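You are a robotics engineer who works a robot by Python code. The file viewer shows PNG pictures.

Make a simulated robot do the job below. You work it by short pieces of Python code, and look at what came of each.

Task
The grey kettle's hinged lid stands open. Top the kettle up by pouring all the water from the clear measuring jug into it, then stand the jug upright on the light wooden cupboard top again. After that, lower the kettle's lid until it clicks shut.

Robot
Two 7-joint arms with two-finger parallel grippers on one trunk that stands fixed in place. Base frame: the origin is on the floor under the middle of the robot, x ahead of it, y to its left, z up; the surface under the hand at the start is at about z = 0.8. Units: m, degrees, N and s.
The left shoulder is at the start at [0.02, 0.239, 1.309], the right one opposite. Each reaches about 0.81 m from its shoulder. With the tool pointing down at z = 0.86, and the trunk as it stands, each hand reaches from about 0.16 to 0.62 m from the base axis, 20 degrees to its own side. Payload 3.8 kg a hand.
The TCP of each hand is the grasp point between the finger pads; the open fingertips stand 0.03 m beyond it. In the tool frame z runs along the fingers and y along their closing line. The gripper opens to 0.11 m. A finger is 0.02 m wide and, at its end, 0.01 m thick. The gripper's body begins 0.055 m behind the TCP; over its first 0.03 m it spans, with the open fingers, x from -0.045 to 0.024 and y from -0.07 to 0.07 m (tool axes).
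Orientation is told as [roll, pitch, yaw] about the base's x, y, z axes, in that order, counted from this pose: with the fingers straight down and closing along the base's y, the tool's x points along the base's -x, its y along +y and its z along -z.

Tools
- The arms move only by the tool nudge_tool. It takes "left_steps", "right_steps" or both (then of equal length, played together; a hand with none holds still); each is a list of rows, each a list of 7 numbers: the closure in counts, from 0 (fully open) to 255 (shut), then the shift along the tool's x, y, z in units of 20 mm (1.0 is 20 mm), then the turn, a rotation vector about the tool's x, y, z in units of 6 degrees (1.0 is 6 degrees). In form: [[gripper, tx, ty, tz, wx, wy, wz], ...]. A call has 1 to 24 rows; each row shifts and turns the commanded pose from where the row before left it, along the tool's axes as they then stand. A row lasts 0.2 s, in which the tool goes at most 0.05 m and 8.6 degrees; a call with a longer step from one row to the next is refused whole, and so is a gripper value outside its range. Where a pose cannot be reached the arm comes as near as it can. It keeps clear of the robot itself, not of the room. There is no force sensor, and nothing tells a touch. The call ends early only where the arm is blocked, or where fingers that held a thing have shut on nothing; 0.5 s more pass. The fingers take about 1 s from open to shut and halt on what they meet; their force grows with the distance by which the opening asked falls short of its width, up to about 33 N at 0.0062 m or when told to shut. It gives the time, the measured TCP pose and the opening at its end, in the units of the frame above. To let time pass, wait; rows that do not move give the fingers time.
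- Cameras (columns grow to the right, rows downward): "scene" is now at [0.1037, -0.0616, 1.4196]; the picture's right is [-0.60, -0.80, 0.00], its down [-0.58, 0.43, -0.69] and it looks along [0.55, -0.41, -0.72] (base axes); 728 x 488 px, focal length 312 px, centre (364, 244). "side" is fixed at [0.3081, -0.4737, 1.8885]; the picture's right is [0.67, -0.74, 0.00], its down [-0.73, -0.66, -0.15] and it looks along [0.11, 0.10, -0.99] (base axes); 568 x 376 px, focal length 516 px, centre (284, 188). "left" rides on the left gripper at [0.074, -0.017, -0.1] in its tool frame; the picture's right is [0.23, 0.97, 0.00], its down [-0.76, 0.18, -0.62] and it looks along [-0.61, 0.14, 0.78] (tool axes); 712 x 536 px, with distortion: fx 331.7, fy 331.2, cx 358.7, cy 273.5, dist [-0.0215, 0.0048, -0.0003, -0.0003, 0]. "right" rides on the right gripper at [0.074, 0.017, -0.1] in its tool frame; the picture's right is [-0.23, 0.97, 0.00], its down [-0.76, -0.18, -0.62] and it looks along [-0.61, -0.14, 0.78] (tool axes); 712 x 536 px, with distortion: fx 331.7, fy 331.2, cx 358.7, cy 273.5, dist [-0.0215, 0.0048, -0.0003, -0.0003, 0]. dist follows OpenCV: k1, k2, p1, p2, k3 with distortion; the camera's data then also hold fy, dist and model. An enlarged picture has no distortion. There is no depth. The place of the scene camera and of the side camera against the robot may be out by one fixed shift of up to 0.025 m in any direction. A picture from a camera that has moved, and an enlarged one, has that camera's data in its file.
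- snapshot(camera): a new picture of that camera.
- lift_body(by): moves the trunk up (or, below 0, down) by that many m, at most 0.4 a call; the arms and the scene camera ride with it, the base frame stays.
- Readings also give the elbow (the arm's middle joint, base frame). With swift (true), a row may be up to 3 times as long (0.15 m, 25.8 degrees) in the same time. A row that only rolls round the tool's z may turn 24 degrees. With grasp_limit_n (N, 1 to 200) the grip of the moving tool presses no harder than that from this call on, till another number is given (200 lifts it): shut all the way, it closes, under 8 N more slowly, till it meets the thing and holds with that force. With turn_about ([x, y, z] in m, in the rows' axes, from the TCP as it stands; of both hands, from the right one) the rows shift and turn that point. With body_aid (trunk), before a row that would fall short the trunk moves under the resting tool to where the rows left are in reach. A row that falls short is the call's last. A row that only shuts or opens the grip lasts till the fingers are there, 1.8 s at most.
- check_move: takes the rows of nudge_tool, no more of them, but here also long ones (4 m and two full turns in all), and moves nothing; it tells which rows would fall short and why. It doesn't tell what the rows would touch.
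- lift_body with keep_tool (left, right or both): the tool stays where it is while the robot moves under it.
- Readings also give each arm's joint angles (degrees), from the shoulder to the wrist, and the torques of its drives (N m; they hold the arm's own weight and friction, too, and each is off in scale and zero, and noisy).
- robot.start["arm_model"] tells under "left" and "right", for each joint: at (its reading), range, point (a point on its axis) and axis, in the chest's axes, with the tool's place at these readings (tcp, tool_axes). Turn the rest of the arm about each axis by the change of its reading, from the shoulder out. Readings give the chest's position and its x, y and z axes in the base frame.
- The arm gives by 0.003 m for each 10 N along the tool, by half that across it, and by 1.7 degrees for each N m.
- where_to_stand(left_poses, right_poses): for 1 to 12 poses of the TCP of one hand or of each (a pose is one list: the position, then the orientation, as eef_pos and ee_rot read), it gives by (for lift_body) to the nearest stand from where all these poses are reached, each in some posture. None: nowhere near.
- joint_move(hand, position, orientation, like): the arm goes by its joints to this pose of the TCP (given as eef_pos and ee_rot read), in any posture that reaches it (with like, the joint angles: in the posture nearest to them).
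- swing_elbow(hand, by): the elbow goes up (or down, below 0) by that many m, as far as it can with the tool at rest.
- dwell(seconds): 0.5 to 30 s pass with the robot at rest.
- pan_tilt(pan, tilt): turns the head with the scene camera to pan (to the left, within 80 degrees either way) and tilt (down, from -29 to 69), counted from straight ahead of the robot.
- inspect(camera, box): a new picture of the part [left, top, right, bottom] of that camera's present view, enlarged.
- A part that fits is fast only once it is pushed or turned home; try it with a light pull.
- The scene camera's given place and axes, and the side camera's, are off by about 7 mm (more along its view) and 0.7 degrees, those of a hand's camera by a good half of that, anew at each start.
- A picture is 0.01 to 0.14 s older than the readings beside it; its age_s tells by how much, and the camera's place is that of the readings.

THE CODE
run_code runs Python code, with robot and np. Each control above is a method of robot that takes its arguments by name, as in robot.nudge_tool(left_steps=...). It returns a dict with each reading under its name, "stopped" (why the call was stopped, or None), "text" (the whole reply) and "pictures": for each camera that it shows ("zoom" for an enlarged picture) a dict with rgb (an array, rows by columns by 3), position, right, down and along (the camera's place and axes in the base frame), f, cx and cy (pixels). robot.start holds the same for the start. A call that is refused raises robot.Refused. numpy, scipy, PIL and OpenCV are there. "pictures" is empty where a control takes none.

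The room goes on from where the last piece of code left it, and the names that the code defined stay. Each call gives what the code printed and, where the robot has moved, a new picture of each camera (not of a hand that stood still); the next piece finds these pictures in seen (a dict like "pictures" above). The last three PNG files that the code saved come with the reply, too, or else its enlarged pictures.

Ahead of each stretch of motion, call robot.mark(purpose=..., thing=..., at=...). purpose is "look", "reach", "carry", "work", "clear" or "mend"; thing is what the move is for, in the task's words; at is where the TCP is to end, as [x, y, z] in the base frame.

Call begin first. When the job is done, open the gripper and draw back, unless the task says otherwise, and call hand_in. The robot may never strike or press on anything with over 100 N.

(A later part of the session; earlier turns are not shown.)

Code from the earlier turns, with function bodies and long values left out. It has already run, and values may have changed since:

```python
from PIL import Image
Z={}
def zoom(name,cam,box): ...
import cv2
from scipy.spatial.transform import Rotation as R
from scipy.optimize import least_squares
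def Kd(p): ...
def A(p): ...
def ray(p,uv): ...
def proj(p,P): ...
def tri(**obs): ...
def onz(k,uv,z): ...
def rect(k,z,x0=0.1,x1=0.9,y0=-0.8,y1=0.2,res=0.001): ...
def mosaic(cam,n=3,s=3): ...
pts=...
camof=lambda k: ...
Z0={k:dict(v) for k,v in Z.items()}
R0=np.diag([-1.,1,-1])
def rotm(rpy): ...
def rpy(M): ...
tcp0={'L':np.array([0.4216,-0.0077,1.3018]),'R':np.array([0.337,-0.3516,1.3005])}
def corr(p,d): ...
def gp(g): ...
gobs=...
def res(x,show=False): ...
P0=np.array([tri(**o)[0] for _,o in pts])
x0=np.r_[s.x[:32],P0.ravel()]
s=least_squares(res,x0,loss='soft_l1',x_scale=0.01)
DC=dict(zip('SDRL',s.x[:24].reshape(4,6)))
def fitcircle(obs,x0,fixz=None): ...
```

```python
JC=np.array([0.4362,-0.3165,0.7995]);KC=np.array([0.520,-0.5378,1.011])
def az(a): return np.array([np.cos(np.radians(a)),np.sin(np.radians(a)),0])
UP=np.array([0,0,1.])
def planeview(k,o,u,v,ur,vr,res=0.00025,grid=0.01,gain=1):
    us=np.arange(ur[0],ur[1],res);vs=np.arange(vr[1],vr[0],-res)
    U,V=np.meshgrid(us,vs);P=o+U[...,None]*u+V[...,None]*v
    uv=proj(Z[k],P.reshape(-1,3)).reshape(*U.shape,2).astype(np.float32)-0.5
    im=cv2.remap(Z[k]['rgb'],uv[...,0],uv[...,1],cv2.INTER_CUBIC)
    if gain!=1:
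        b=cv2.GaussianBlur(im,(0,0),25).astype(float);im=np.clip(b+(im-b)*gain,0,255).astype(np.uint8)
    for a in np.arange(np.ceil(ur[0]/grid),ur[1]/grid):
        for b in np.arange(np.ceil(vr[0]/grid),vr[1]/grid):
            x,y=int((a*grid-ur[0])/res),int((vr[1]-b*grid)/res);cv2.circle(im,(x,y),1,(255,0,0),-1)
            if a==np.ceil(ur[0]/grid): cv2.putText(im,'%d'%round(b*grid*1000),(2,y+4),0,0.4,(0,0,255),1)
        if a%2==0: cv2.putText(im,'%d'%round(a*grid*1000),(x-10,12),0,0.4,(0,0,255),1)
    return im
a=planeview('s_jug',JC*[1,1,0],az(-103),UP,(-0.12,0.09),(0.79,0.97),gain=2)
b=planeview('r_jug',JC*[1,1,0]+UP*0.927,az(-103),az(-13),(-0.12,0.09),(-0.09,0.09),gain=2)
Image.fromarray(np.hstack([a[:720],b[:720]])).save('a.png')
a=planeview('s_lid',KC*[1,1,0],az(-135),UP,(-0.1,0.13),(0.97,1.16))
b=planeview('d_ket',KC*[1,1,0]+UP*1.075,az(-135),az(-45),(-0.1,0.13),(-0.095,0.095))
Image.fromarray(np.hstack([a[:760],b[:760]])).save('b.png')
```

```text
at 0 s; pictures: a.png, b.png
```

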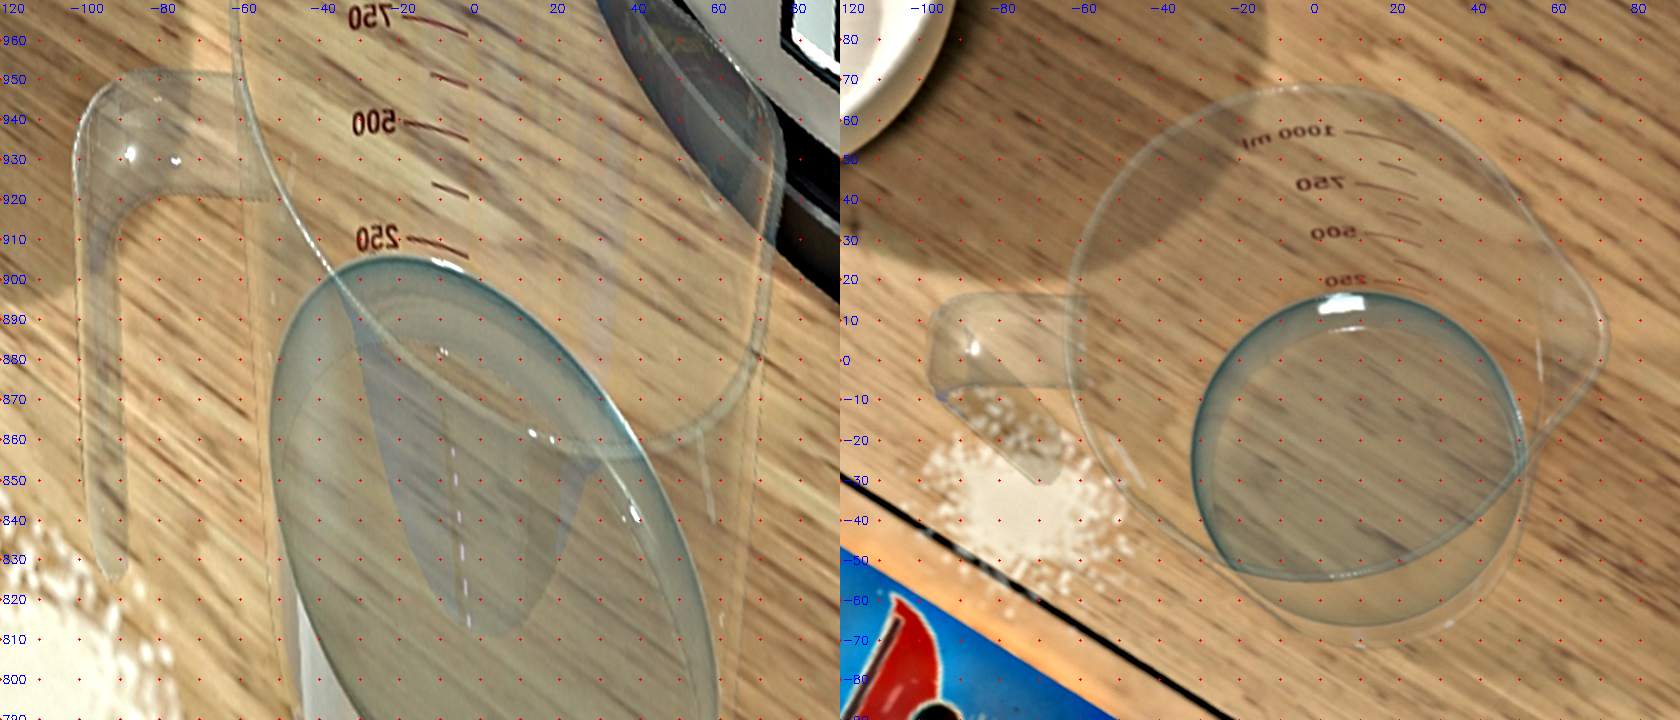

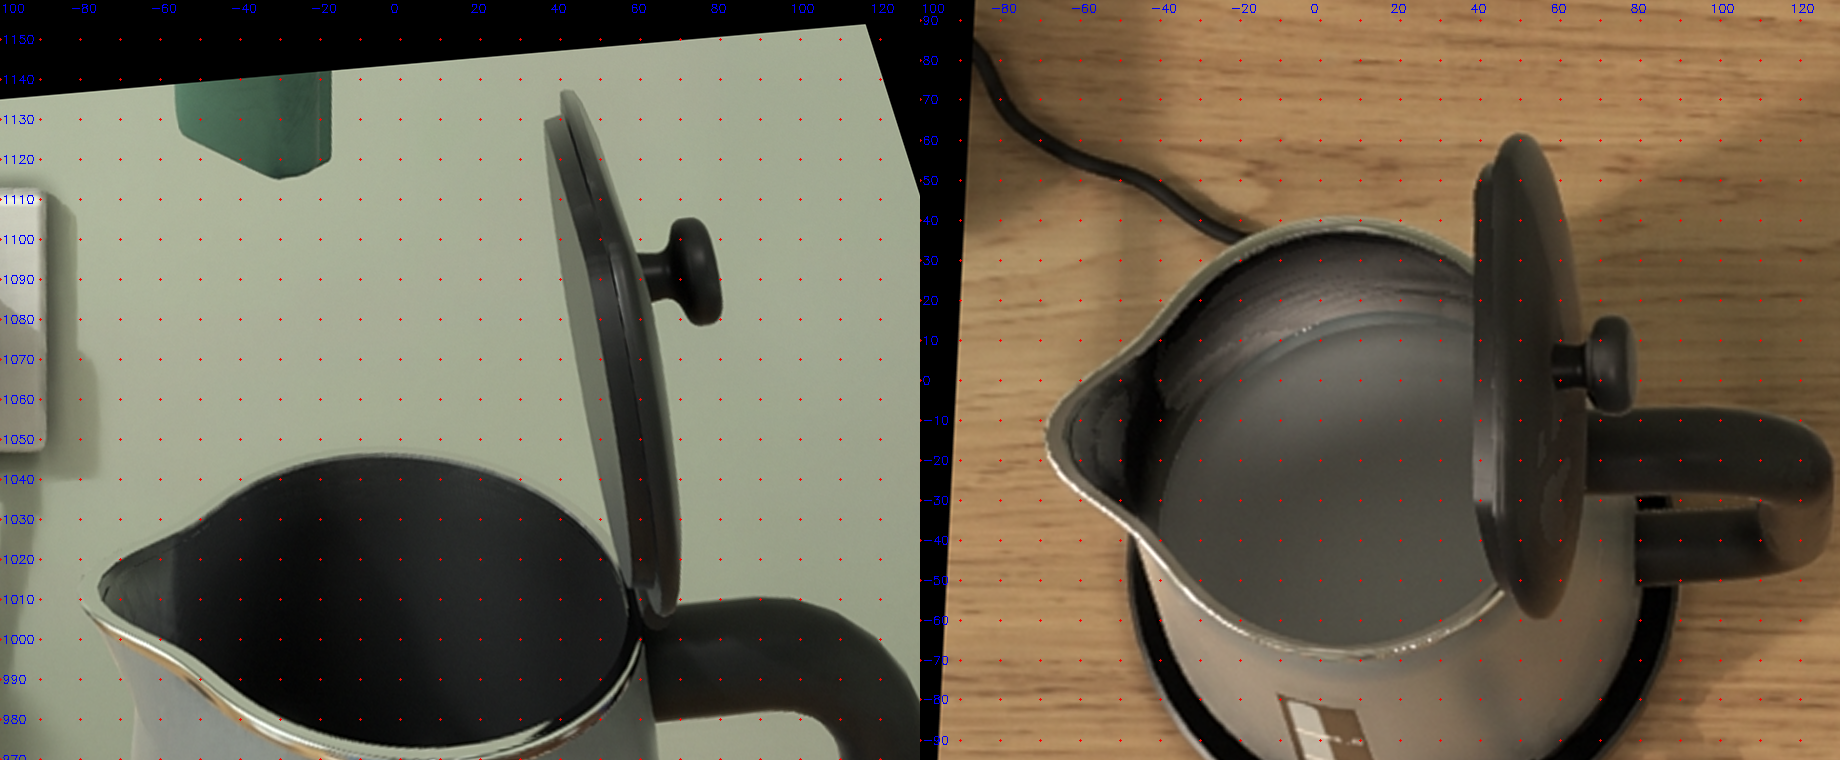

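```python
from scipy.spatial.transform import Slerp
AM=robot.start['arm_model']['right']
def fk(q,chest=np.array([0,0,1.31])):
    M=np.eye(3);t=np.zeros(3);ps=[]
    for i in range(7):
        a=np.array(AM['axis'][i]);a/=np.linalg.norm(a);p=np.array(AM['point'][i])
        ps.append(M@p+t+chest)
        Q=R.from_rotvec(a*np.radians(q[i]-AM['at'][i])).as_matrix()
        t=M@(p-Q@p)+t;M=M@Q
    return M@AM['tcp']+t+chest,M@np.array(AM['tool_axes']).T,np.array(ps)
def T(p,M):
    X=np.eye(4);X[:3,:3]=M;X[:3,3]=p;return X
def rot(a,deg): return R.from_rotvec(np.array(a,float)/np.linalg.norm(a)*np.radians(deg)).as_matrix()
# jug frame: x to the spout, y tangential (away from robot), z up, origin at bottom centre
JAZ=-102.5
TJ0=T(JC,rot(UP,JAZ))
def grasp_in_jug(beta=15,d=0.011,h=0.086,slope=3.3):
    b=np.radians(beta)
    z=np.array([0,np.cos(b),-np.sin(b)]);y=np.array([-1.,0,0]);x=np.cross(y,z)
    M=rot([0,1,0],-slope)@np.array([x,y,z]).T
    return T(np.array([-0.096,0,h])-d*M[:,2],M)
G=grasp_in_jug();TG=TJ0@G;print(TG,rpy(TG[:3,:3]))
LIP=np.array([0.072,0,0.145])
def jugpose(lip,a,tilt):
    M=rot(UP,a)@rot([0,1,0],tilt);return T(lip-M@LIP,M)
def rows(T0,Ts,g):
    out=[];gs=np.broadcast_to(g,len(Ts))
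    for X,gg in zip(Ts,gs):
        D=np.linalg.inv(T0)@X
        out.append([float(gg)]+list(map(float,D[:3,3]/0.02))+list(map(float,np.degrees(R.from_matrix(D[:3,:3]).as_rotvec())/6)));T0=X
    return out
def lerp(Ta,Tb,s):
    rv=R.from_matrix(Ta[:3,:3].T@Tb[:3,:3]).as_rotvec()
    return T(Ta[:3,3]*(1-s)+Tb[:3,3]*s,Ta[:3,:3]@R.from_rotvec(rv*s).as_matrix())
def line(Ta,Tb,n): return [lerp(Ta,Tb,(i+1)/n) for i in range(n)]
def pose(r): return T(np.array(r['right_eef_pos']),rotm(r['right_ee_rot']))
def sh(X,v): Y=X.copy();Y[:3,3]+=v;return Y
Tst=pose(robot.start)
TP=sh(TG,-0.075*TG[:3,2])
lip=KC+az(-136)*-0.025+UP*0.025
path=line(Tst,TP,8)+[TG,sh(TG,UP*0.15)]+[jugpose(lip,-130,t)@G for t in (40,60,80,102)]
for n in (8,9,11,14):
    r=robot.check_move(right_steps=rows(Tst,path[:n],170));print(n,r['text'])
print(r.keys())
for X in path: print(X[:3,3],rpy(X[:3,:3]))
```

```text
[[-0.2647  0.2161  0.9398  0.4466]
 [ 0.0017  0.9747 -0.2236 -0.2203]
 [-0.9643 -0.0576 -0.2584  0.8883]
 [ 0.      0.      0.      1.    ]] [-12.5592 -74.6494  -0.3753]
8 right hand would fall short: row 3, 4, 5, 6, 7, 8 (row 3: joint 4 at its end (1 is at the shoulder); short by 0.006 m and 1.0 degrees; another posture of the arm reaches the last pose; with body_aid the robot looks for a place from which the rows are in reach)
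9 right hand would fall short: row 3, 4, 5, 6, 7, 8, 9 (row 3: joint 4 at its end (1 is at the shoulder); short by 0.006 m and 1.0 degrees; another posture of the arm reaches the last pose; with body_aid the robot looks for a place from which the rows are in reach)
11 right hand would fall short: row 3, 4, 5, 6, 7, 8, 9, 10, 11 (row 3: joint 4 at its end (1 is at the shoulder); short by 0.006 m and 1.0 degrees; another posture of the arm reaches the last pose; with body_aid the robot looks for a place from which the rows are in reach)
14 right hand would fall short: row 3, 4, 5, 6, 7, 8, 9, 10, 11, 12, 13, 14 (row 3: joint 4 at its end (1 is at the shoulder); short by 0.006 m and 1.0 degrees; another posture of the arm reaches the last pose; with body_aid the robot looks for a place from which the rows are in reach)
dict_keys(['stopped', 'text', 'right hand would fall short', 'pictures'])
[ 0.3419 -0.3331  1.2514] [-1.2965 -9.2993 -0.9594]
[ 0.3468 -0.3146  1.2023] [ -2.4828 -18.6171  -1.7371]
[ 0.3517 -0.2961  1.1532] [ -3.6128 -27.9481  -2.3538]
[ 0.3566 -0.2776  1.1041] [ -4.7417 -37.2885  -2.8081]
[ 0.3615 -0.2591  1.055 ] [ -5.9422 -46.6348  -3.0675]
[ 0.3664 -0.2406  1.0059] [ -7.3403 -55.983   -3.0374]
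[ 0.3713 -0.2221  0.9568] [ -9.2259 -65.3269  -2.4531]
[ 0.3762 -0.2035  0.9077] [-12.5592 -74.6494  -0.3753]
[ 0.4466 -0.2203  0.8883] [-12.5592 -74.6494  -0.3753]
[ 0.4466 -0.2203  1.0383] [-12.5592 -74.6494  -0.3753]
[ 0.6359 -0.3873  1.1011] [  70.8513  -50.7557 -105.8506]
[ 0.6152 -0.4119  1.1536] [  80.3513  -32.0268 -112.2248]
[ 0.5842 -0.4489  1.1919] [  86.4989  -12.8389 -114.606 ]
[ 0.5427 -0.4983  1.2122] [  92.268     8.4014 -114.8334]
at 0 s; pictures: scene, side
```

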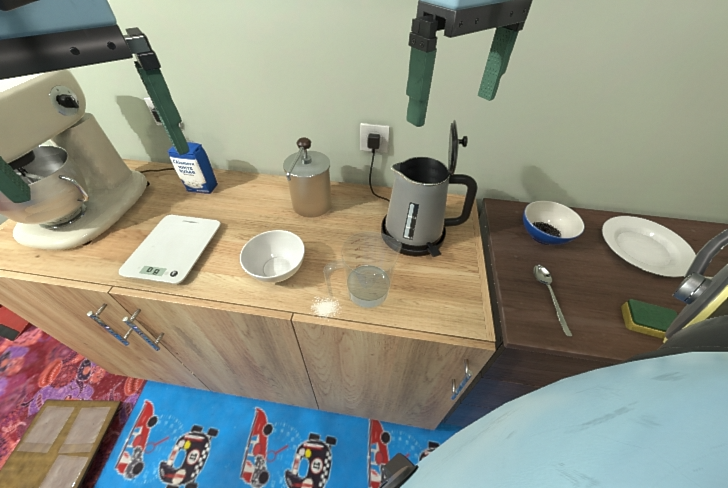

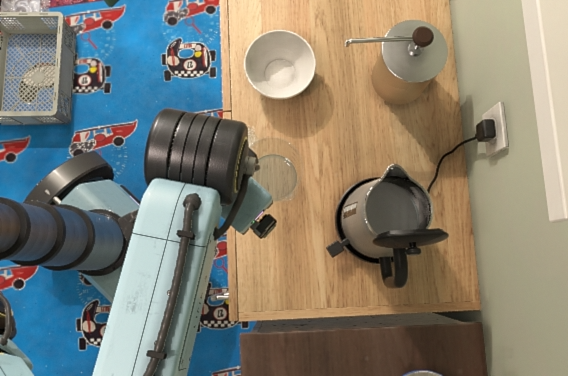

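```python
RG=np.array(AM['range'])
def ikstep(q,X,chest=np.array([0,0,1.31]),null=0.0,it=30):
    q=np.array(q,float)
    for k in range(it):
        p,M,_=fk(q,chest);e=np.r_[X[:3,3]-p,0.3*R.from_matrix(X[:3,:3]@M.T).as_rotvec()]
        if np.linalg.norm(e)<1e-4 and k>0: break
        J=np.zeros((6,7))
        for i in range(7):
            d=q.copy();d[i]+=0.05;p2,M2,_=fk(d,chest)
            J[:,i]=np.r_[p2-p,0.3*R.from_matrix(M2@M.T).as_rotvec()]/np.radians(0.05)
        Ji=J.T@np.linalg.inv(J@J.T+1e-5*np.eye(6));dq=np.degrees(Ji@e)
        if k==0: dq+=(np.eye(7)-Ji@J)@(-null*((q-RG.mean(1))/(np.ptp(RG,axis=1)/2))**3)
        q+=dq*min(1,15/np.abs(dq).max())
    return q,np.linalg.norm(e)
rng=np.random.default_rng(0)
def sols(X,n=60,chest=np.array([0,0,1.31])):
    o=[]
    for i in range(n):
        q,e=ikstep(rng.uniform(RG[:,0],RG[:,1]),X,chest,it=40);q=(q+180)%360-180
        if e<1e-3 and (q>RG[:,0]).all() and (q<RG[:,1]).all(): o.append(np.r_[q.round(),fk(q,chest)[2][3].round(2)])
    o=np.array(o);return o[np.argsort(o[:,1])]
for X in (TP,TG,path[10],path[-1]): print(sols(X)[::2]);print()
```

```text
[[ -27.    -23.      4.    110.    141.      6.   -162.     -0.09   -0.11    1.03]
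 [ -27.    -16.     -2.    110.    117.     12.   -134.     -0.09   -0.15    1.02]
 [ -18.     16.    -28.    110.    112.     46.   -103.     -0.05   -0.31    1.  ]
 [  -7.     30.    -46.    110.    118.     63.    -94.      0.     -0.38    1.02]
 [  56.     33.   -127.    110.    -27.   -105.    127.      0.24   -0.39    1.14]
 [   4.     37.    -62.    110.    -57.    -74.     93.      0.05   -0.41    1.04]
 [   8.     38.    -67.    110.    125.     77.    -84.      0.07   -0.42    1.04]
 [  40.     40.   -106.    110.    141.     96.    -67.      0.18   -0.42    1.1 ]
 [  32.     41.    -96.    110.    -44.    -92.    108.      0.15   -0.43    1.08]
 [  28.     41.    -91.    110.    -46.    -89.    106.      0.14   -0.43    1.08]]

[[ -12.    -23.     11.     98.    -19.     -6.     -4.     -0.02   -0.12    1.01]
 [ -13.    -22.     10.     98.    -27.     -7.      5.     -0.02   -0.12    1.01]
 [ -12.      1.    -12.     98.    -66.    -27.     65.     -0.02   -0.24    0.99]
 [  -3.     22.    -35.     98.    119.     49.    -97.      0.03   -0.34    1.  ]
 [  64.     29.   -133.     98.    -18.    -94.    135.      0.27   -0.38    1.16]
 [  61.     31.   -128.     98.    158.     92.    -49.      0.26   -0.39    1.15]
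 [   9.     32.    -55.     98.    -54.    -63.     94.      0.08   -0.39    1.03]
 [  46.     37.   -107.     98.    147.     86.    -62.      0.21   -0.41    1.11]
 [  28.     39.    -82.     98.    -44.    -76.    106.      0.15   -0.42    1.07]]

[[  38.    -22.     38.     87.    150.     28.   -152.      0.23   -0.14    1.08]
 [  28.      8.      1.     87.    146.     47.   -105.      0.19   -0.28    1.04]
 [  31.     26.    -21.     87.    152.     57.    -83.      0.2    -0.37    1.07]
 [  35.     33.    -33.     87.    156.     61.    -74.      0.2    -0.4     1.1 ]
 [ 101.     36.   -141.     87.     11.    -69.    170.      0.29   -0.42    1.34]
 [ 101.     37.   -141.     87.     11.    -69.    169.      0.29   -0.42    1.34]
 [  40.     38.    -42.     87.    -21.    -64.    113.      0.21   -0.42    1.12]
 [  87.     45.   -117.     87.      2.    -70.    154.      0.27   -0.45    1.29]
 [  68.     48.    -87.     87.     -7.    -70.    139.      0.24   -0.46    1.22]]

[[  49.    -20.     62.    109.   -161.     50.   -146.      0.26   -0.15    1.12]
 [  30.     -5.     38.    109.     12.    -43.     68.      0.2    -0.23    1.04]
 [ 119.     -1.    145.    109.      8.    -73.    -53.      0.31   -0.25    1.45]
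 [  17.     19.     18.    109.     -3.    -40.    112.      0.14   -0.35    1.03]
 [  12.     46.     -0.    109.    -16.    -45.    154.      0.1    -0.47    1.1 ]
 [  12.     48.     -2.    109.    -17.    -46.    158.      0.1    -0.48    1.11]
 [  14.     58.    -12.    109.    161.     49.     -8.      0.09   -0.51    1.15]
 [  26.     70.    -32.    109.    159.     54.      9.      0.1    -0.54    1.21]
 [  27.     71.    -34.    109.    -21.    -54.   -170.      0.1    -0.54    1.21]
 [  86.     77.   -105.    109.    160.     61.     30.      0.12   -0.55    1.3 ]
 [  58.     77.    -73.    109.    -20.    -58.   -157.      0.11   -0.55    1.27]
 [  70.     78.    -87.    109.    -20.    -59.   -154.      0.11   -0.55    1.28]
 [ -60.    109.     34.    109.    162.     64.     42.      0.14   -0.54    1.35]
 [ -57.    111.     29.    109.    -18.    -65.   -135.      0.14   -0.53    1.36]
 [ -52.    116.     21.    109.    163.     67.     50.      0.15   -0.53    1.38]
 [ -49.    119.     16.    109.    -16.    -68.   -126.      0.16   -0.52    1.39]]
at 0 s; pictures: none, as the robot has not moved
```

```python
q0=np.array(robot.start['right_joint angles'])
TP2=sh(TG,-0.09*TG[:3,2]+UP*0.06)
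for like in ([-7,30,-46,110,-62,-63,86],[-7,30,-46,110,118,63,-94]):
    q1,e=ikstep(like,TP2);print(q1.round())
    for s_ in np.linspace(0,1,9):
        p,M,ps=fk(q0+(q1-q0)*s_);print(p,M[:,2].round(2),ps[3].round(2),ps[5].round(2))
def bez(P,s):
    P=[np.array(p,float) for p in P]
    while len(P)>1: P=[a*(1-s)+b*s for a,b in zip(P[:-1],P[1:])]
    return P[0]
N=16
app=[]
for i in range(1,N+1):
    s_=i/N
    X=lerp(Tst,TP,s_**1.3);X[:3,3]=bez([Tst[:3,3],[0.40,-0.32,1.15],[0.37,-0.22,1.02],TP[:3,3]],s_);app.append(X)
q=q0
for X in app:
    q,e=ikstep(q,X,null=10);print(X[:3,3],q.round(),fk(q)[2][3].round(2))
print(robot.check_move(right_steps=rows(Tst,app+path[8:],170))['text'])
```

```text
[ -9.  32. -45. 124. -57. -68.  75.]
[ 0.3365 -0.3512  1.3004] [-0. -0. -1.] [ 0.07 -0.49  1.51] [ 0.34 -0.35  1.49]
[ 0.3557 -0.4327  1.2323] [ 0.09 -0.13 -0.99] [ 0.07 -0.53  1.45] [ 0.34 -0.41  1.42]
[ 0.3632 -0.4888  1.1566] [ 0.16 -0.26 -0.95] [ 0.06 -0.55  1.39] [ 0.33 -0.44  1.34]
[ 0.3649 -0.5135  1.0803] [ 0.25 -0.36 -0.9 ] [ 0.05 -0.56  1.32] [ 0.32 -0.44  1.25]
[ 0.3658 -0.5041  1.0113] [ 0.36 -0.43 -0.83] [ 0.04 -0.56  1.24] [ 0.3  -0.42  1.17]
[ 0.368  -0.4612  0.958 ] [ 0.5  -0.44 -0.75] [ 0.03 -0.53  1.18] [ 0.27 -0.38  1.1 ]
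[ 0.3708 -0.3894  0.929 ] [ 0.66 -0.4  -0.63] [ 0.02 -0.5   1.12] [ 0.24 -0.31  1.05]
[ 0.3705 -0.2979  0.9322] [ 0.82 -0.31 -0.47] [ 0.01 -0.45  1.06] [ 0.21 -0.24  1.02]
[ 0.362  -0.2002  0.9716] [ 0.94 -0.22 -0.26] [-0.   -0.39  1.03] [ 0.18 -0.16  1.02]
[  -9.   32.  -45.  124.  123.   68. -105.]
[ 0.3365 -0.3512  1.3004] [-0. -0. -1.] [ 0.07 -0.49  1.51] [ 0.34 -0.35  1.49]
[ 0.3717 -0.3451  1.2432] [ 0.17  0.33 -0.93] [ 0.07 -0.53  1.45] [ 0.34 -0.41  1.42]
[ 0.4024 -0.3338  1.1956] [ 0.37  0.55 -0.75] [ 0.06 -0.55  1.39] [ 0.33 -0.44  1.34]
[ 0.4262 -0.3217  1.1542] [ 0.57  0.65 -0.51] [ 0.05 -0.56  1.32] [ 0.32 -0.44  1.25]
[ 0.4403 -0.3097  1.115 ] [ 0.75  0.6  -0.29] [ 0.04 -0.56  1.24] [ 0.3  -0.42  1.17]
[ 0.442  -0.2952  1.0755] [ 0.89  0.44 -0.13] [ 0.03 -0.53  1.18] [ 0.27 -0.38  1.1 ]
[ 0.4297 -0.2742  1.0357] [ 0.97  0.21 -0.07] [ 0.02 -0.5   1.12] [ 0.24 -0.31  1.05]
[ 0.4028 -0.2431  0.9992] [ 0.99 -0.03 -0.12] [ 0.01 -0.45  1.06] [ 0.21 -0.24  1.02]
[ 0.362  -0.2002  0.9716] [ 0.94 -0.22 -0.26] [-0.   -0.39  1.03] [ 0.18 -0.16  1.02]
[ 0.3478 -0.3449  1.2725] [-10. 127.  19. 118. 124. -77.  35.] [ 0.08 -0.49  1.51]
[ 0.3565 -0.3368  1.245 ] [-13. 127.  19. 121. 119. -71.  39.] [ 0.09 -0.49  1.5 ]
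[ 0.3635 -0.3276  1.218 ] [-17. 127.  19. 125. 112. -65.  45.] [ 0.1  -0.49  1.49]
[ 0.3688 -0.3174  1.1914] [-20. 127.  19. 128. 104. -58.  53.] [ 0.12 -0.49  1.49]
[ 0.3728 -0.3066  1.1653] [-25. 129.  18. 132.  93. -52.  63.] [ 0.13 -0.48  1.49]
[ 0.3755 -0.2952  1.1397] [-30. 131.  19. 135.  79. -49.  77.] [ 0.15 -0.48  1.49]
[ 0.3771 -0.2836  1.1145] [-37. 132.  21. 138.  63. -49.  92.] [ 0.18 -0.47  1.47]
[ 0.3779 -0.2719  1.0898] [-46. 133.  24. 140.  48. -55. 105.] [ 0.2  -0.47  1.45]
[ 0.378  -0.2604  1.0655] [-56. 134.  28. 141.  35. -62. 115.] [ 0.23 -0.46  1.42]
[ 0.3777 -0.2493  1.0417] [-66. 137.  31. 140.  25. -71. 123.] [ 0.25 -0.45  1.38]
[ 0.377  -0.2388  1.0183] [-76. 140.  32. 139.  16. -79. 129.] [ 0.28 -0.43  1.35]
[ 0.3763 -0.2292  0.9953] [-84. 145.  33. 135.   8. -87. 134.] [ 0.29 -0.41  1.31]
[ 0.3757 -0.2206  0.9728] [-92. 149.  34. 131.   2. -95. 137.] [ 0.3  -0.39  1.28]
[ 0.3753 -0.2133  0.9507] [ -99.  152.   34.  125.   -3. -101.  140.] [ 0.31 -0.37  1.24]
[ 0.3754 -0.2076  0.929 ] [-106.  155.   34.  118.   -7. -106.  142.] [ 0.3  -0.36  1.21]
[ 0.3762 -0.2035  0.9077] [-112.  158.   35.  110.  -11. -110.  143.] [ 0.29 -0.34  1.17]
right hand would fall short: row 11, 12, 13, 14, 15, 16, 17, 18, 19, 20, 21, 22 (row 11: joint 1, 2 at its end (1 is at the shoulder); short by 0.011 m and 2.0 degrees; another posture of the arm reaches the last pose; with body_aid the robot looks for a place from which the rows are in reach)
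at 0 s; pictures: scene, side
```

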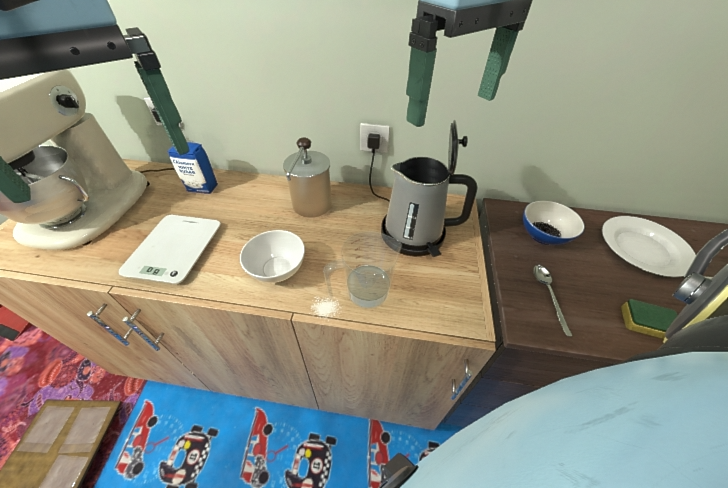

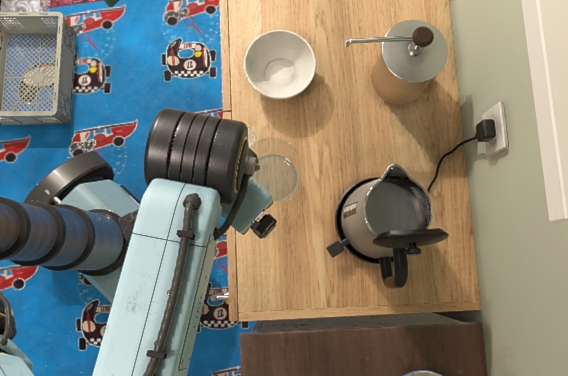

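```python
def boxpts(xr,yr,zr,st=0.008):
    g=[np.linspace(a,b,max(2,int((b-a)/st)+1)) for a,b in (xr,yr,zr)]
    P=np.stack(np.meshgrid(*g),-1).reshape(-1,3)
    m=np.zeros(len(P),bool)
    for i,r_ in enumerate((xr,yr,zr)): m|=np.isclose(P[:,i],r_[0])|np.isclose(P[:,i],r_[1])
    return P[m]
def handpts(w):
    h=w/2;L=[]
    for s_ in (1,-1):
        L+=[boxpts((-.01,.01),(h,h+.01),(0.0,.03))*[1,s_,1],boxpts((-.011,.011),(h,h+.017),(-.07,0.005))*[1,s_,1]]
    L+=[boxpts((-.024,.024),(-.056,.056),(-.13,-.055)),boxpts((-.045,0),(-.02,.02),(-.13,-.07)),boxpts((.024,.1),(-.015,.05),(-.13,-.08)),boxpts((-.055,.055),(-.06,.06),(-.24,-.135),0.012)]
    return np.vstack(L)
KAZ=-136;KN=az(KAZ);KT=az(KAZ+90);HG=KC+0.062*KN+UP*0.001
def dcyl(P,c,a,r,h0,h1):
    d=P-c;h=d@a;rr=np.linalg.norm(d-h[:,None]*a,axis=1)
    if not np.isscalar(r): r=np.interp(h,[h0,h1],r)
    x=rr-r;y=np.maximum(h0-h,h-h1)
    return np.hypot(np.maximum(x,0),np.maximum(y,0))+np.minimum(np.maximum(x,y),0)
def lidaxes(a):
    a=np.radians(a);return -KN*np.cos(a)+UP*np.sin(a),KN*np.sin(a)+UP*np.cos(a)
def clear(P,lid=80):
    u,n=lidaxes(lid)
    return dict(jug=dcyl(P,JC,UP,(.05,.061),0,.148).min(),han=dcyl(P,JC-0.095*az(JAZ),UP,.012,.03,.141).min(),ket=min(dcyl(P,KC,UP,(.08,.06),-.2,0).min(),dcyl(P,KC-0.06*KN,UP,.02,-.03,0).min()),lid=dcyl(P,HG+0.064*u,n,.064,-.006,.008).min())
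HP=handpts(0.11)
fmt=lambda d:{k:int(v*1000) for k,v in d.items()}
for pos,fr in [([0.36,-0.2,1.05],1),([0.37,-0.2,1.08],0.85),([0.34,-0.19,1.04],0.8),([0.35,-0.19,1.01],0.9)]:
  for like in ([-7,30,-46,110,-62,-63,86],[10,40,-60,120,-45,-75,95],[-10,15,-25,120,-60,-50,70]):
    X=lerp(Tst,TP,fr);X[:3,3]=pos
    q1,e=ikstep(like,X)
    P=np.vstack([HP@fk(q0+(q1-q0)*s_)[1].T+fk(q0+(q1-q0)*s_)[0] for s_ in np.linspace(0,1,30)])
    print(pos,fr,q1.round(),fmt(clear(P)))
```

```text
[0.36, -0.2, 1.05] 1 [ -6.  32. -43. 138. -49. -77.  62.] {'jug': -11, 'han': 44, 'ket': 87, 'lid': 66}
[0.36, -0.2, 1.05] 1 [ 11.  42. -62. 138. -45. -90.  74.] {'jug': -9, 'han': 49, 'ket': 101, 'lid': 85}
[0.36, -0.2, 1.05] 1 [-17.  18. -30. 138. -50. -63.  49.] {'jug': -11, 'han': 43, 'ket': 75, 'lid': 50}
[0.37, -0.2, 1.08] 0.85 [  2.  29. -38. 145. -29. -90.  48.] {'jug': 15, 'han': 63, 'ket': 101, 'lid': 76}
[0.37, -0.2, 1.08] 0.85 [ 18.  41. -55. 145. -23. -99.  65.] {'jug': 22, 'han': 70, 'ket': 113, 'lid': 90}
[0.37, -0.2, 1.08] 0.85 [ -7.  16. -28. 145. -31. -82.  34.] {'jug': 15, 'han': 60, 'ket': 94, 'lid': 69}
[0.34, -0.19, 1.04] 0.8 [ -4.  30. -42. 144. -33. -88.  51.] {'jug': 15, 'han': 72, 'ket': 115, 'lid': 89}
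[0.34, -0.19, 1.04] 0.8 [ 13.  41. -59. 144. -28. -98.  67.] {'jug': 8, 'han': 68, 'ket': 130, 'lid': 110}
[0.34, -0.19, 1.04] 0.8 [-14.  17. -31. 144. -35. -78.  37.] {'jug': 16, 'han': 77, 'ket': 104, 'lid': 76}
[0.35, -0.19, 1.01] 0.9 [ -7.  31. -44. 135. -45. -77.  61.] {'jug': -8, 'han': 50, 'ket': 97, 'lid': 77}
[0.35, -0.19, 1.01] 0.9 [ 10.  41. -63. 135. -40. -90.  75.] {'jug': -12, 'han': 47, 'ket': 113, 'lid': 98}
[0.35, -0.19, 1.01] 0.9 [-18.  18. -31. 135. -46. -65.  48.] {'jug': -5, 'han': 56, 'ket': 84, 'lid': 58}
at 0 s; pictures: none, as the robot has not moved
```

```python
def jpath(qa,qb,hp=HP):
    F=[fk(qa+(qb-qa)*s_) for s_ in np.linspace(0,1,30)]
    return fmt(clear(np.vstack([hp@f[1].T+f[0] for f in F])))
for pos,fr in [([0.36,-0.2,1.0],1),([0.35,-0.19,0.97],1),([0.35,-0.195,0.93],1)]:
  for like in ([-7,30,-46,110,118,63,-94],[10,40,-60,120,135,75,-85]):
    X=lerp(Tst,TP,fr);X[:3,3]=pos
    q1,e=ikstep(like,X);print(pos,fr,q1.round(),jpath(q0,q1))
qm=np.array([-37,132,21,138,63,-49,92.])
for pos in ([0.36,-0.2,1.0],[0.35,-0.195,0.96]):
    X=T(pos,TP[:3,:3]);q1,e=ikstep([-7,30,-46,110,-62,-63,86],X);print('two',q1.round(),jpath(qm,q1))
def ik_j2(q,X,j2,chest=np.array([0,0,1.31])):
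    def f(v):
        qq=np.insert(v,1,j2);p,M,_=fk(qq,chest);return np.r_[X[:3,3]-p,0.3*R.from_matrix(X[:3,:3]@M.T).as_rotvec()]
    s=least_squares(f,np.delete(q,1));return np.insert(s.x,1,j2),s.cost
for a in (-115,-130):
  for t in (30,60,80,102):
    X=jugpose(lip,a,t)@G
    o=[ik_j2(np.array([25,30,-20,100,-20,-55,110.]),X,j) for j in (15,30,45,60)]
    print(a,t,[q[[0,2,4,5,6]].round() for q,c in o if c<1e-7])
```

```text
[0.36, -0.2, 1.0] 1 [  -8.   32.  -44.  130.  126.   71. -110.] {'jug': 38, 'han': 80, 'ket': 151, 'lid': 132}
[0.36, -0.2, 1.0] 1 [  8.  42. -64. 130. 130.  85. -98.] {'jug': 38, 'han': 77, 'ket': 138, 'lid': 121}
[0.35, -0.19, 0.97] 1 [ -10.   31.  -47.  125.  121.   69. -105.] {'jug': 17, 'han': 62, 'ket': 130, 'lid': 115}
[0.35, -0.19, 0.97] 1 [  6.  40. -66. 125. 126.  84. -95.] {'jug': 15, 'han': 57, 'ket': 118, 'lid': 104}
[0.35, -0.195, 0.93] 1 [-10.  31. -47. 117. 117.  66. -97.] {'jug': -17, 'han': 26, 'ket': 101, 'lid': 91}
[0.35, -0.195, 0.93] 1 [  5.  39. -66. 117. 123.  80. -89.] {'jug': -20, 'han': 20, 'ket': 87, 'lid': 79}
two [ -8.  32. -44. 130. -54. -71.  70.] {'jug': -4, 'han': 46, 'ket': 81, 'lid': 62}
two [-10.  31. -46. 123. -60. -68.  78.] {'jug': -18, 'han': 48, 'ket': 73, 'lid': 52}
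-115 30 [array([ 18.,  -3., -18., -44.,  60.]), array([ 21., -20., -19., -49.,  81.]), array([ 32., -44., -18., -55., 104.])]
-115 60 [array([ 19.,   9.,   4., -46.,  66.]), array([ 18.,  -3.,  -2., -45.,  89.]), array([ 21., -18.,  -6., -46., 112.]), array([ 36., -45., -11., -49., 137.])]
-115 80 [array([ 19.,  19.,  18., -45.,  71.]), array([ 15.,   8.,  12., -41.,  94.]), array([ 14.,  -3.,   3., -39., 119.]), array([ 19., -19.,  -7., -40., 145.])]
-115 102 [array([ 19.,  31.,  35., -44.,  75.]), array([ 12.,  20.,  28., -35., 100.]), array([  6.,  11.,  13., -29., 130.]), array([  4.,   0.,  -7., -28., 164.])]
-130 30 [array([ 29., -11., -37., -52.,  82.]), array([ 36., -34., -27., -62., 100.])]
-130 60 [array([ 26.,   1., -23., -49.,  90.]), array([ 28., -14., -21., -55., 109.]), array([ 37., -36., -17., -61., 128.])]
-130 80 [array([ 23.,  10., -13., -46.,  96.]), array([ 22.,  -2., -15., -50., 117.]), array([ 25., -17., -16., -54., 137.]), array([ 39., -43., -15., -59., 158.])]
-130 102 [array([ 19.,  22.,  -0., -40., 105.]), array([ 14.,  11.,  -9., -42., 130.]), array([ 12.,   0., -15., -45., 154.]), array([ 15., -14., -19., -50., 175.])]
at 0 s; pictures: none, as the robot has not moved
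```

```python
ang=np.linspace(0,2*np.pi,48,endpoint=False)
JP=[]
for h in np.linspace(0,0.147,16):
    r_=0.049+0.011*h/0.147+0.013*np.clip((h-0.11)/0.037,0,1)*np.clip(1-np.abs((ang+np.pi)%(2*np.pi)-np.pi)/0.55,0,1)
    JP.append(np.c_[r_*np.cos(ang),r_*np.sin(ang),np.full(48,h)])
JP=np.vstack(JP)
ap=lambda X,P:P@X[:3,:3].T+X[:3,3]
HC=handpts(0.008)
for a in (-136,-142,-148):
  for t in (0,30,60,70,80,92,102):
    lp=KC+az(a)*-0.025+UP*np.interp(t,[0,30,60,70,102],[.08,.06,.03,.022,.02])+az(a)*np.interp(t,[0,30,60,102],[-.075,-.05,0,0])
    J=jugpose(lp,a,t);X=J@G
    o=[ik_j2(np.array([25,30,-20,100,160,55,-70.]),X,j) for j in (20,35,50)]
    print(a,t,[q[[1,4,5,6]].round() for q,c in o if c<1e-7],list(fmt(clear(ap(J,JP))).values())[2:],list(fmt(clear(ap(X,HC))).values())[2:],round(dcyl(ap(J,JP),np.array([.79,-.367,.8]),UP,.063,0,.22).min(),3))
for dz in (0,0.05,0.1,0.15,0.2):
    o=[ik_j2(np.array([0,30,-40,100,120,55,-90.]),sh(TG,UP*dz),j) for j in (20,35)]
    print(dz,[q.round() for q,c in o if c<1e-7])
```

```text
-136 0 [] [38, 138] [148, 255] 0.037
-136 30 [array([ 20., 149.,  65., -81.])] [42, 116] [151, 212] 0.015
-136 60 [array([ 20., 151.,  55., -77.]), array([ 35., 157.,  63., -60.]), array([ 50., 167.,  70., -37.])] [15, 72] [125, 125] 0.062
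-136 70 [array([ 20., 153.,  52., -72.]), array([ 35., 156.,  59., -55.]), array([ 50., 163.,  66., -35.])] [18, 73] [127, 109] 0.072
-136 80 [array([ 20., 156.,  50., -68.]), array([ 35., 157.,  56., -49.]), array([ 50., 161.,  63., -31.])] [20, 74] [133, 97] 0.082
-136 92 [array([ 20., 160.,  46., -62.]), array([ 35., 158.,  52., -42.]), array([ 50., 159.,  58., -23.])] [19, 57] [135, 78] 0.098
-136 102 [array([ 20., 163.,  43., -55.]), array([ 35., 159.,  48., -34.]), array([ 50., 157.,  54., -14.])] [18, 37] [135, 59] 0.117
-142 0 [] [38, 137] [146, 259] 0.032
-142 30 [array([ 20., 154.,  67., -71.])] [42, 116] [149, 218] 0.007
-142 60 [array([ 20., 145.,  59., -71.]), array([ 35., 155.,  67., -54.])] [16, 72] [123, 131] 0.065
-142 70 [array([ 20., 146.,  56., -66.]), array([ 35., 153.,  64., -49.]), array([ 50., 164.,  72., -29.])] [18, 73] [125, 115] 0.077
-142 80 [array([ 20., 148.,  53., -61.]), array([ 35., 152.,  61., -44.]), array([ 50., 160.,  69., -26.])] [20, 68] [132, 103] 0.084
-142 92 [array([ 20., 150.,  50., -54.]), array([ 35., 152.,  58., -37.]), array([ 50., 156.,  65., -19.])] [19, 52] [135, 82] 0.096
-142 102 [array([ 20., 152.,  46., -47.]), array([ 35., 151.,  54., -28.]), array([ 50., 153.,  62., -11.])] [18, 34] [135, 64] 0.115
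-148 0 [] [40, 136] [144, 262] 0.03
-148 30 [] [43, 115] [148, 223] 0.004
-148 60 [array([ 20., 140.,  62., -65.]), array([ 35., 154.,  72., -48.])] [16, 71] [121, 137] 0.07
-148 70 [array([ 20., 140.,  59., -60.]), array([ 35., 151.,  69., -44.]), array([ 50., 170.,  78., -19.])] [19, 69] [123, 122] 0.084
-148 80 [array([ 20., 141.,  57., -55.]), array([ 35., 149.,  67., -40.]), array([ 50., 160.,  75., -21.])] [20, 61] [131, 107] 0.085
-148 92 [array([ 20., 142.,  54., -48.]), array([ 35., 147.,  63., -32.]), array([ 50., 155.,  72., -16.])] [19, 46] [135, 86] 0.096
-148 102 [array([ 20., 143.,  51., -40.]), array([ 35., 146.,  60., -24.]), array([ 50., 151.,  69.,  -9.])] [18, 30] [135, 68] 0.114
0 [array([ -4.,  20., -33.,  98., 119.,  47., -98.]), array([ 14.,  35., -63.,  98., 129.,  67., -83.])]
0.05 [array([  -6.,   20.,  -30.,  108.,  127.,   49., -111.]), array([  9.,  35., -52., 108., 132.,  66., -95.])]
0.1 [array([  -5.,   20.,  -28.,  117.,  134.,   54., -121.]), array([   7.,   35.,  -46.,  117.,  137.,   68., -105.])]
0.15 [array([  -3.,   20.,  -26.,  125.,  141.,   61., -130.]), array([   8.,   35.,  -43.,  125.,  143.,   73., -113.])]
0.2 [array([   1.,   20.,  -26.,  132.,  147.,   69., -137.]), array([  12.,   35.,  -41.,  132.,  149.,   79., -120.])]
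at 0 s; pictures: none, as the robot has not moved
```

```python
TA=T([0.358,-0.197,1.0],TG[:3,:3])
q1,e=ikstep([-7,32,-44,130,126,71,-110],TA);print(q1)
L=lambda v:[round(float(x),4) for x in v]
robot.mark(purpose='reach',thing='handle of the clear measuring jug',at=L(TG[:3,3]))
r=robot.joint_move(hand='right',position=L(TA[:3,3]),orientation=L(rpy(TA[:3,:3])),like=L(q1));print(r['text'])
```

```text
[  -8.5222   31.8815  -44.8732  129.8432  125.2956   71.4526 -109.6825]
Traceback (most recent call last):
  File "code16", line 5, in <module>
    r=robot.joint_move(hand='right',position=L(TA[:3,3]),orientation=L(rpy(TA[:3,:3])),like=L(q1));print(r['text'])
Refused: it found no way there; nothing moved
at 0 s; pictures: scene, side
```

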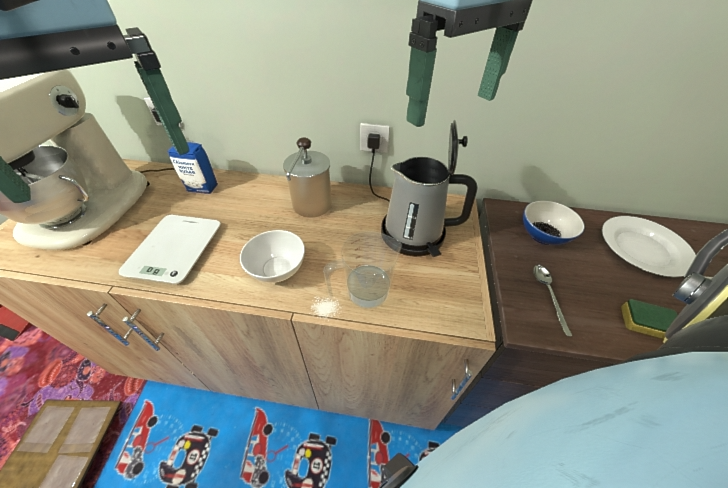

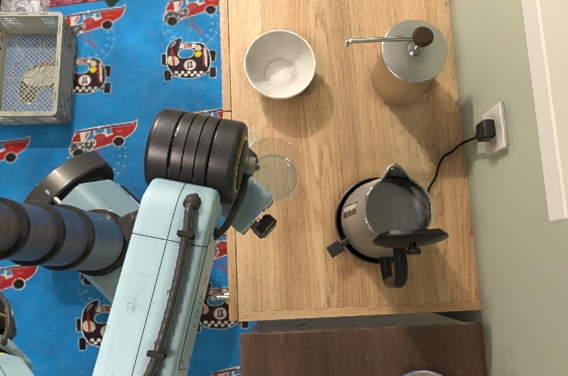

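```python
PL=lambda X:L(X[:3,3])+L(rpy(X[:3,:3]))
for X in (TA,TP,TG,sh(TA,[0.04,-0.01,0.03]),sh(TG,UP*0.15),path[-1]):
    print(PL(X),robot.where_to_stand(right_poses=[PL(X)])['text'])
    print('   ',robot.check_move(right_steps=rows(Tst,[X],0))['text'])
F=[fk(q0+(q1-q0)*s_) for s_ in np.linspace(0,1,21)[1:]]
print(robot.check_move(right_steps=rows(Tst,[T(f[0],f[1]) for f in F]+[TP,TG],0))['text'])
```

```text
[0.358, -0.197, 1.0, -12.5592, -74.6494, -0.3753] by: 0.0
    right hand would fall short: row 1 (row 1: joint 4 at its end (1 is at the shoulder); short by 0.217 m and 48.0 degrees; another posture of the arm reaches the last pose; with body_aid the robot looks for a place from which the rows are in reach)
[0.3762, -0.2035, 0.9077, -12.5592, -74.6494, -0.3753] by: 0.0
    right hand would fall short: row 1 (row 1: joint 4 at its end (1 is at the shoulder); short by 0.265 m and 48.0 degrees; another posture of the arm reaches the last pose; with body_aid the robot looks for a place from which the rows are in reach)
[0.4466, -0.2203, 0.8883, -12.5592, -74.6494, -0.3753] by: 0.0
    right hand would fall short: row 1 (row 1: joint 1, 2 at its end (1 is at the shoulder); short by 0.152 m and 26.0 degrees; another posture of the arm reaches the last pose; with body_aid the robot looks for a place from which the rows are in reach)
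[0.398, -0.207, 1.03, -12.5592, -74.6494, -0.3753] by: 0.0
    right hand would fall short: row 1 (row 1: joint 4 at its end (1 is at the shoulder); short by 0.18 m and 44.0 degrees; another posture of the arm reaches the last pose; with body_aid the robot looks for a place from which the rows are in reach)
[0.4466, -0.2203, 1.0383, -12.5592, -74.6494, -0.3753] by: 0.0
    right hand would fall short: row 1 (row 1: joint 1, 2 at its end (1 is at the shoulder); short by 0.054 m and 13.0 degrees; another posture of the arm reaches the last pose; with body_aid the robot looks for a place from which the rows are in reach)
[0.5427, -0.4983, 1.2122, 92.268, 8.4014, -114.8334] by: 0.0
    every row is in reach
every row is in reach
at 0 s; pictures: scene, side
```

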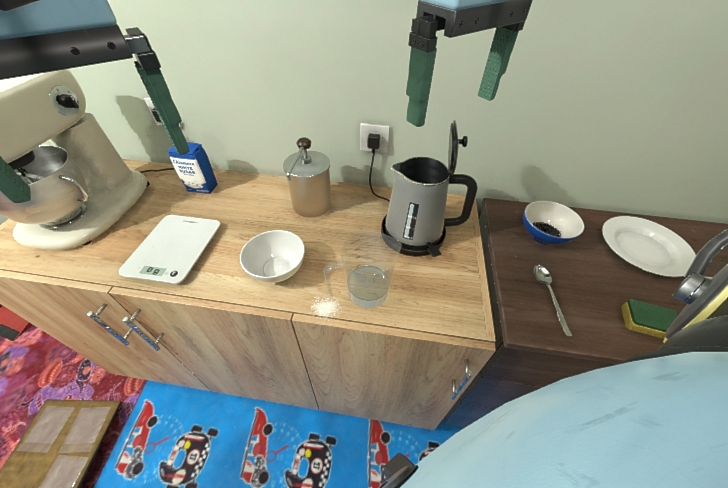

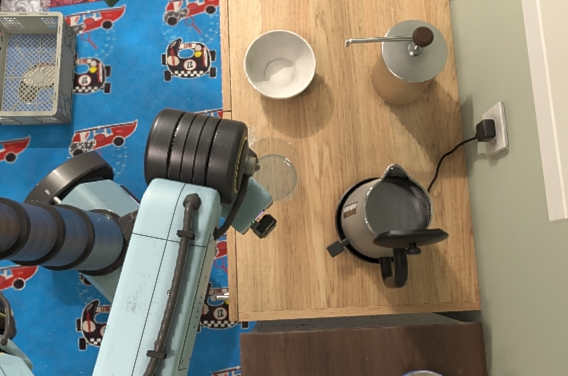

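```python
from scipy.interpolate import PchipInterpolator as PC
TPa=sh(TG,-0.075*TG[:3,2]+UP*0.012)
def apose(s_,k):
    p,M,_=fk(q0+(q1-q0)*s_)
    X=lerp(lerp(Tst,TPa,s_),T(p,M),k)
    X[:3,3]=bez([Tst[:3,3],[0.44,-0.33,1.16],[0.44,-0.24,1.08],[0.37,-0.205,1.0],TPa[:3,3]],s_);return X
# pour key frames: u, lip x,y,z, azimuth, tilt
l0=ap(TJ0,LIP[None])[0];lf=KC-0.024*az(-140)
KF=np.array([[0,*l0,JAZ,0],[1,l0[0],l0[1],l0[2]+0.04,JAZ,0],[2,0.455,-0.405,1.06,-118,12],[3,0.51,-0.47,1.065,-134,38],[4,lf[0],lf[1]+0.003,1.043,-140,60],[5,lf[0],lf[1],1.034,-140,72],[6,lf[0],lf[1],1.031,-140,88],[7,lf[0],lf[1],1.031,-140,103]])
kf=PC(KF[:,0],KF[:,1:])
def jp(u): v=kf(u);return jugpose(v[:3],v[3],v[4])
pour=[jp(u)@G for u in (0,1,1.5,2,2.5,3,3.5,4,5,6,7)]
for k in (0.3,0.5,0.7,0.85,1.0):
    A_=[apose(s_,k) for s_ in np.linspace(0,1,13)[1:]]
    print(k,fmt(clear(np.vstack([ap(X,handpts(0.036)) for X in A_]))),sum(np.linalg.norm(r_[4:])*6 for r_ in rows(Tst,A_,0)).round(),robot.check_move(right_steps=rows(Tst,A_+pour,170))['text'])
for u in np.arange(0,7.1,0.5): print(u,fmt(clear(ap(jp(u),JP))),round(dcyl(ap(jp(u),JP),np.array([.79,-.367,.8]),UP,.063,0,.22).min(),3))
```

```text
0.3 {'jug': 22, 'han': 40, 'ket': 207, 'lid': 195} 84.0 right hand would fall short: row 8, 9, 10, 11, 12, 13, 14, 15, 16, 17, 18, 19, 20, 21, 22, 23 (row 8: joint 1, 2 at its end (1 is at the shoulder); short by 0.017 m and 4.0 degrees; another posture of the arm reaches the last pose; with body_aid the robot looks for a place from which the rows are in reach)
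0.5 {'jug': 22, 'han': 40, 'ket': 209, 'lid': 185} 98.0 right hand would fall short: row 8, 9, 10, 11, 12, 13, 14, 15, 16, 17, 18, 19, 20, 21, 22, 23 (row 8: joint 1, 2 at its end (1 is at the shoulder); short by 0.02 m and 5.0 degrees; another posture of the arm reaches the last pose; with body_aid the robot looks for a place from which the rows are in reach)
0.7 {'jug': 23, 'han': 39, 'ket': 198, 'lid': 175} 117.0 right hand would fall short: row 8, 9, 10, 11, 12, 13, 14, 15, 16, 17, 18, 19, 20, 21, 22, 23 (row 8: joint 1, 2 at its end (1 is at the shoulder); short by 0.028 m and 7.0 degrees; another posture of the arm reaches the last pose; with body_aid the robot looks for a place from which the rows are in reach)
0.85 {'jug': 24, 'han': 38, 'ket': 189, 'lid': 166} 132.0 right hand would fall short: row 7, 8, 9, 10, 11, 12, 13, 14, 15, 16, 17, 18, 19, 20, 21, 22, 23 (row 7: joint 1 at its end (1 is at the shoulder); short by 0.003 m and 1.0 degrees; another posture of the arm reaches the last pose; with body_aid the robot looks for a place from which the rows are in reach)
1.0 {'jug': 24, 'han': 37, 'ket': 181, 'lid': 149} 148.0 right hand would fall short: row 6, 7, 8, 9, 10, 11, 12, 13, 14, 15, 16, 17, 18, 19, 20, 21, 22, 23 (row 6: joint 1 at its end (1 is at the shoulder); short by 0.032 m and 11.0 degrees; another posture of the arm reaches the last pose; with body_aid the robot looks for a place from which the rows are in reach)
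0.0 {'jug': 0, 'han': 23, 'ket': 107, 'lid': 175} 0.234
0.5 {'jug': -2, 'han': 24, 'ket': 108, 'lid': 167} 0.234
1.0 {'jug': -3, 'han': 26, 'ket': 110, 'lid': 156} 0.234
1.5 {'jug': -29, 'han': 29, 'ket': 103, 'lid': 136} 0.215
2.0 {'jug': -23, 'han': 42, 'ket': 89, 'lid': 117} 0.18
2.5 {'jug': 14, 'han': 91, 'ket': 62, 'lid': 96} 0.123
3.0 {'jug': 80, 'han': 157, 'ket': 35, 'lid': 82} 0.072
3.5 {'jug': 126, 'han': 207, 'ket': 21, 'lid': 76} 0.054
4.0 {'jug': 149, 'han': 235, 'ket': 18, 'lid': 73} 0.064
4.5 {'jug': 154, 'han': 241, 'ket': 18, 'lid': 72} 0.072
5.0 {'jug': 157, 'han': 245, 'ket': 21, 'lid': 72} 0.078
5.5 {'jug': 162, 'han': 253, 'ket': 20, 'lid': 69} 0.084
6.0 {'jug': 167, 'han': 261, 'ket': 19, 'lid': 59} 0.092
6.5 {'jug': 170, 'han': 269, 'ket': 18, 'lid': 47} 0.103
7.0 {'jug': 171, 'han': 276, 'ket': 18, 'lid': 33} 0.118
at 0 s; pictures: scene, side
```

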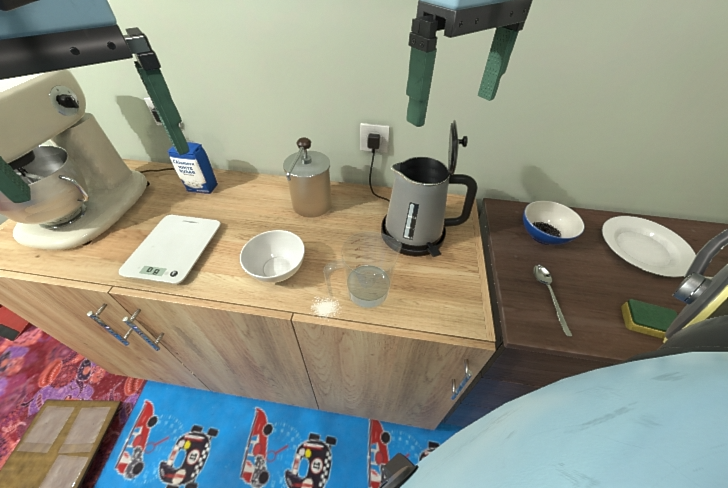

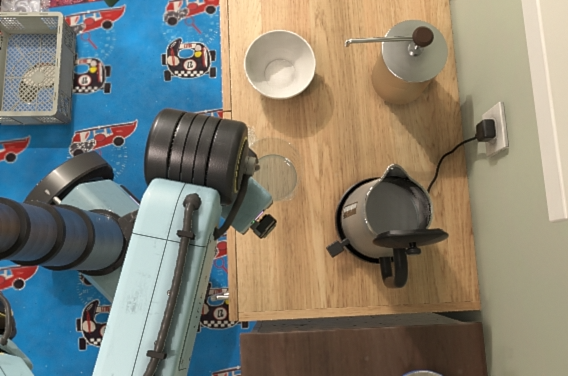

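```python
def apose(s_,k,b,fx=0.0):
    p,M,_=fk(q0+(q1-q0)*min(1,s_*1.1))
    X=lerp(lerp(Tst,TPa,min(1,s_*1.1)),T(p,M),k)
    X[:3,3]=bez([Tst[:3,3],[0.41+fx,-0.335-b,1.16],[0.47+fx,-0.31-b,1.11],[0.37,-0.205,1.02],TPa[:3,3]],s_);return X
H36=handpts(0.036)
for k,b in [(1,0.02),(1,0.05),(0.7,0.05),(0.7,0.09),(0.4,0.06),(0.4,0.1),(0.4,0.14),(0,0.1),(0,0.15),(0,0.2)]:
    A_=[apose(s_,k,b) for s_ in np.linspace(0,1,13)[1:]];rw=rows(Tst,A_,0)
    print(k,b,fmt(clear(np.vstack([ap(X,H36) for X in A_]))),sum(np.linalg.norm(r_[4:])*6 for r_ in rw).round(),sum(np.linalg.norm(r_[1:4])*20 for r_ in rw).round(),robot.check_move(right_steps=rows(Tst,A_+pour,170))['text'][:190])
```

```text
1 0.02 {'jug': 21, 'han': 41, 'ket': 160, 'lid': 128} 148.0 440.0 every row is in reach
1 0.05 {'jug': 20, 'han': 40, 'ket': 147, 'lid': 114} 148.0 451.0 every row is in reach
0.7 0.05 {'jug': 20, 'han': 40, 'ket': 165, 'lid': 131} 117.0 451.0 every row is in reach
0.7 0.09 {'jug': 18, 'han': 40, 'ket': 147, 'lid': 109} 117.0 471.0 every row is in reach
0.4 0.06 {'jug': 19, 'han': 40, 'ket': 158, 'lid': 142} 90.0 455.0 every row is in reach
0.4 0.1 {'jug': 18, 'han': 39, 'ket': 138, 'lid': 119} 90.0 477.0 every row is in reach
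0.4 0.14 {'jug': 17, 'han': 39, 'ket': 120, 'lid': 95} 90.0 505.0 every row is in reach
0 0.1 {'jug': 18, 'han': 39, 'ket': 138, 'lid': 115} 76.0 477.0 right hand would fall short: row 9, 10, 11, 12, 13, 14, 15, 16, 17, 18, 19, 20, 21, 22, 23 (row 9: joint 1, 2 at its end (1 is at the shoulder); short by 0.034 m and 5.0 degrees; another pos
0 0.15 {'jug': 16, 'han': 38, 'ket': 116, 'lid': 83} 76.0 513.0 right hand would fall short: row 9, 10, 11, 12, 13, 14, 15, 16, 17, 18, 19, 20, 21, 22, 23 (row 9: joint 1, 2 at its end (1 is at the shoulder); short by 0.031 m and 4.0 degrees; another pos
0 0.2 {'jug': 15, 'han': 37, 'ket': 97, 'lid': 55} 76.0 556.0 every row is in reach
at 0 s; pictures: scene, side
```

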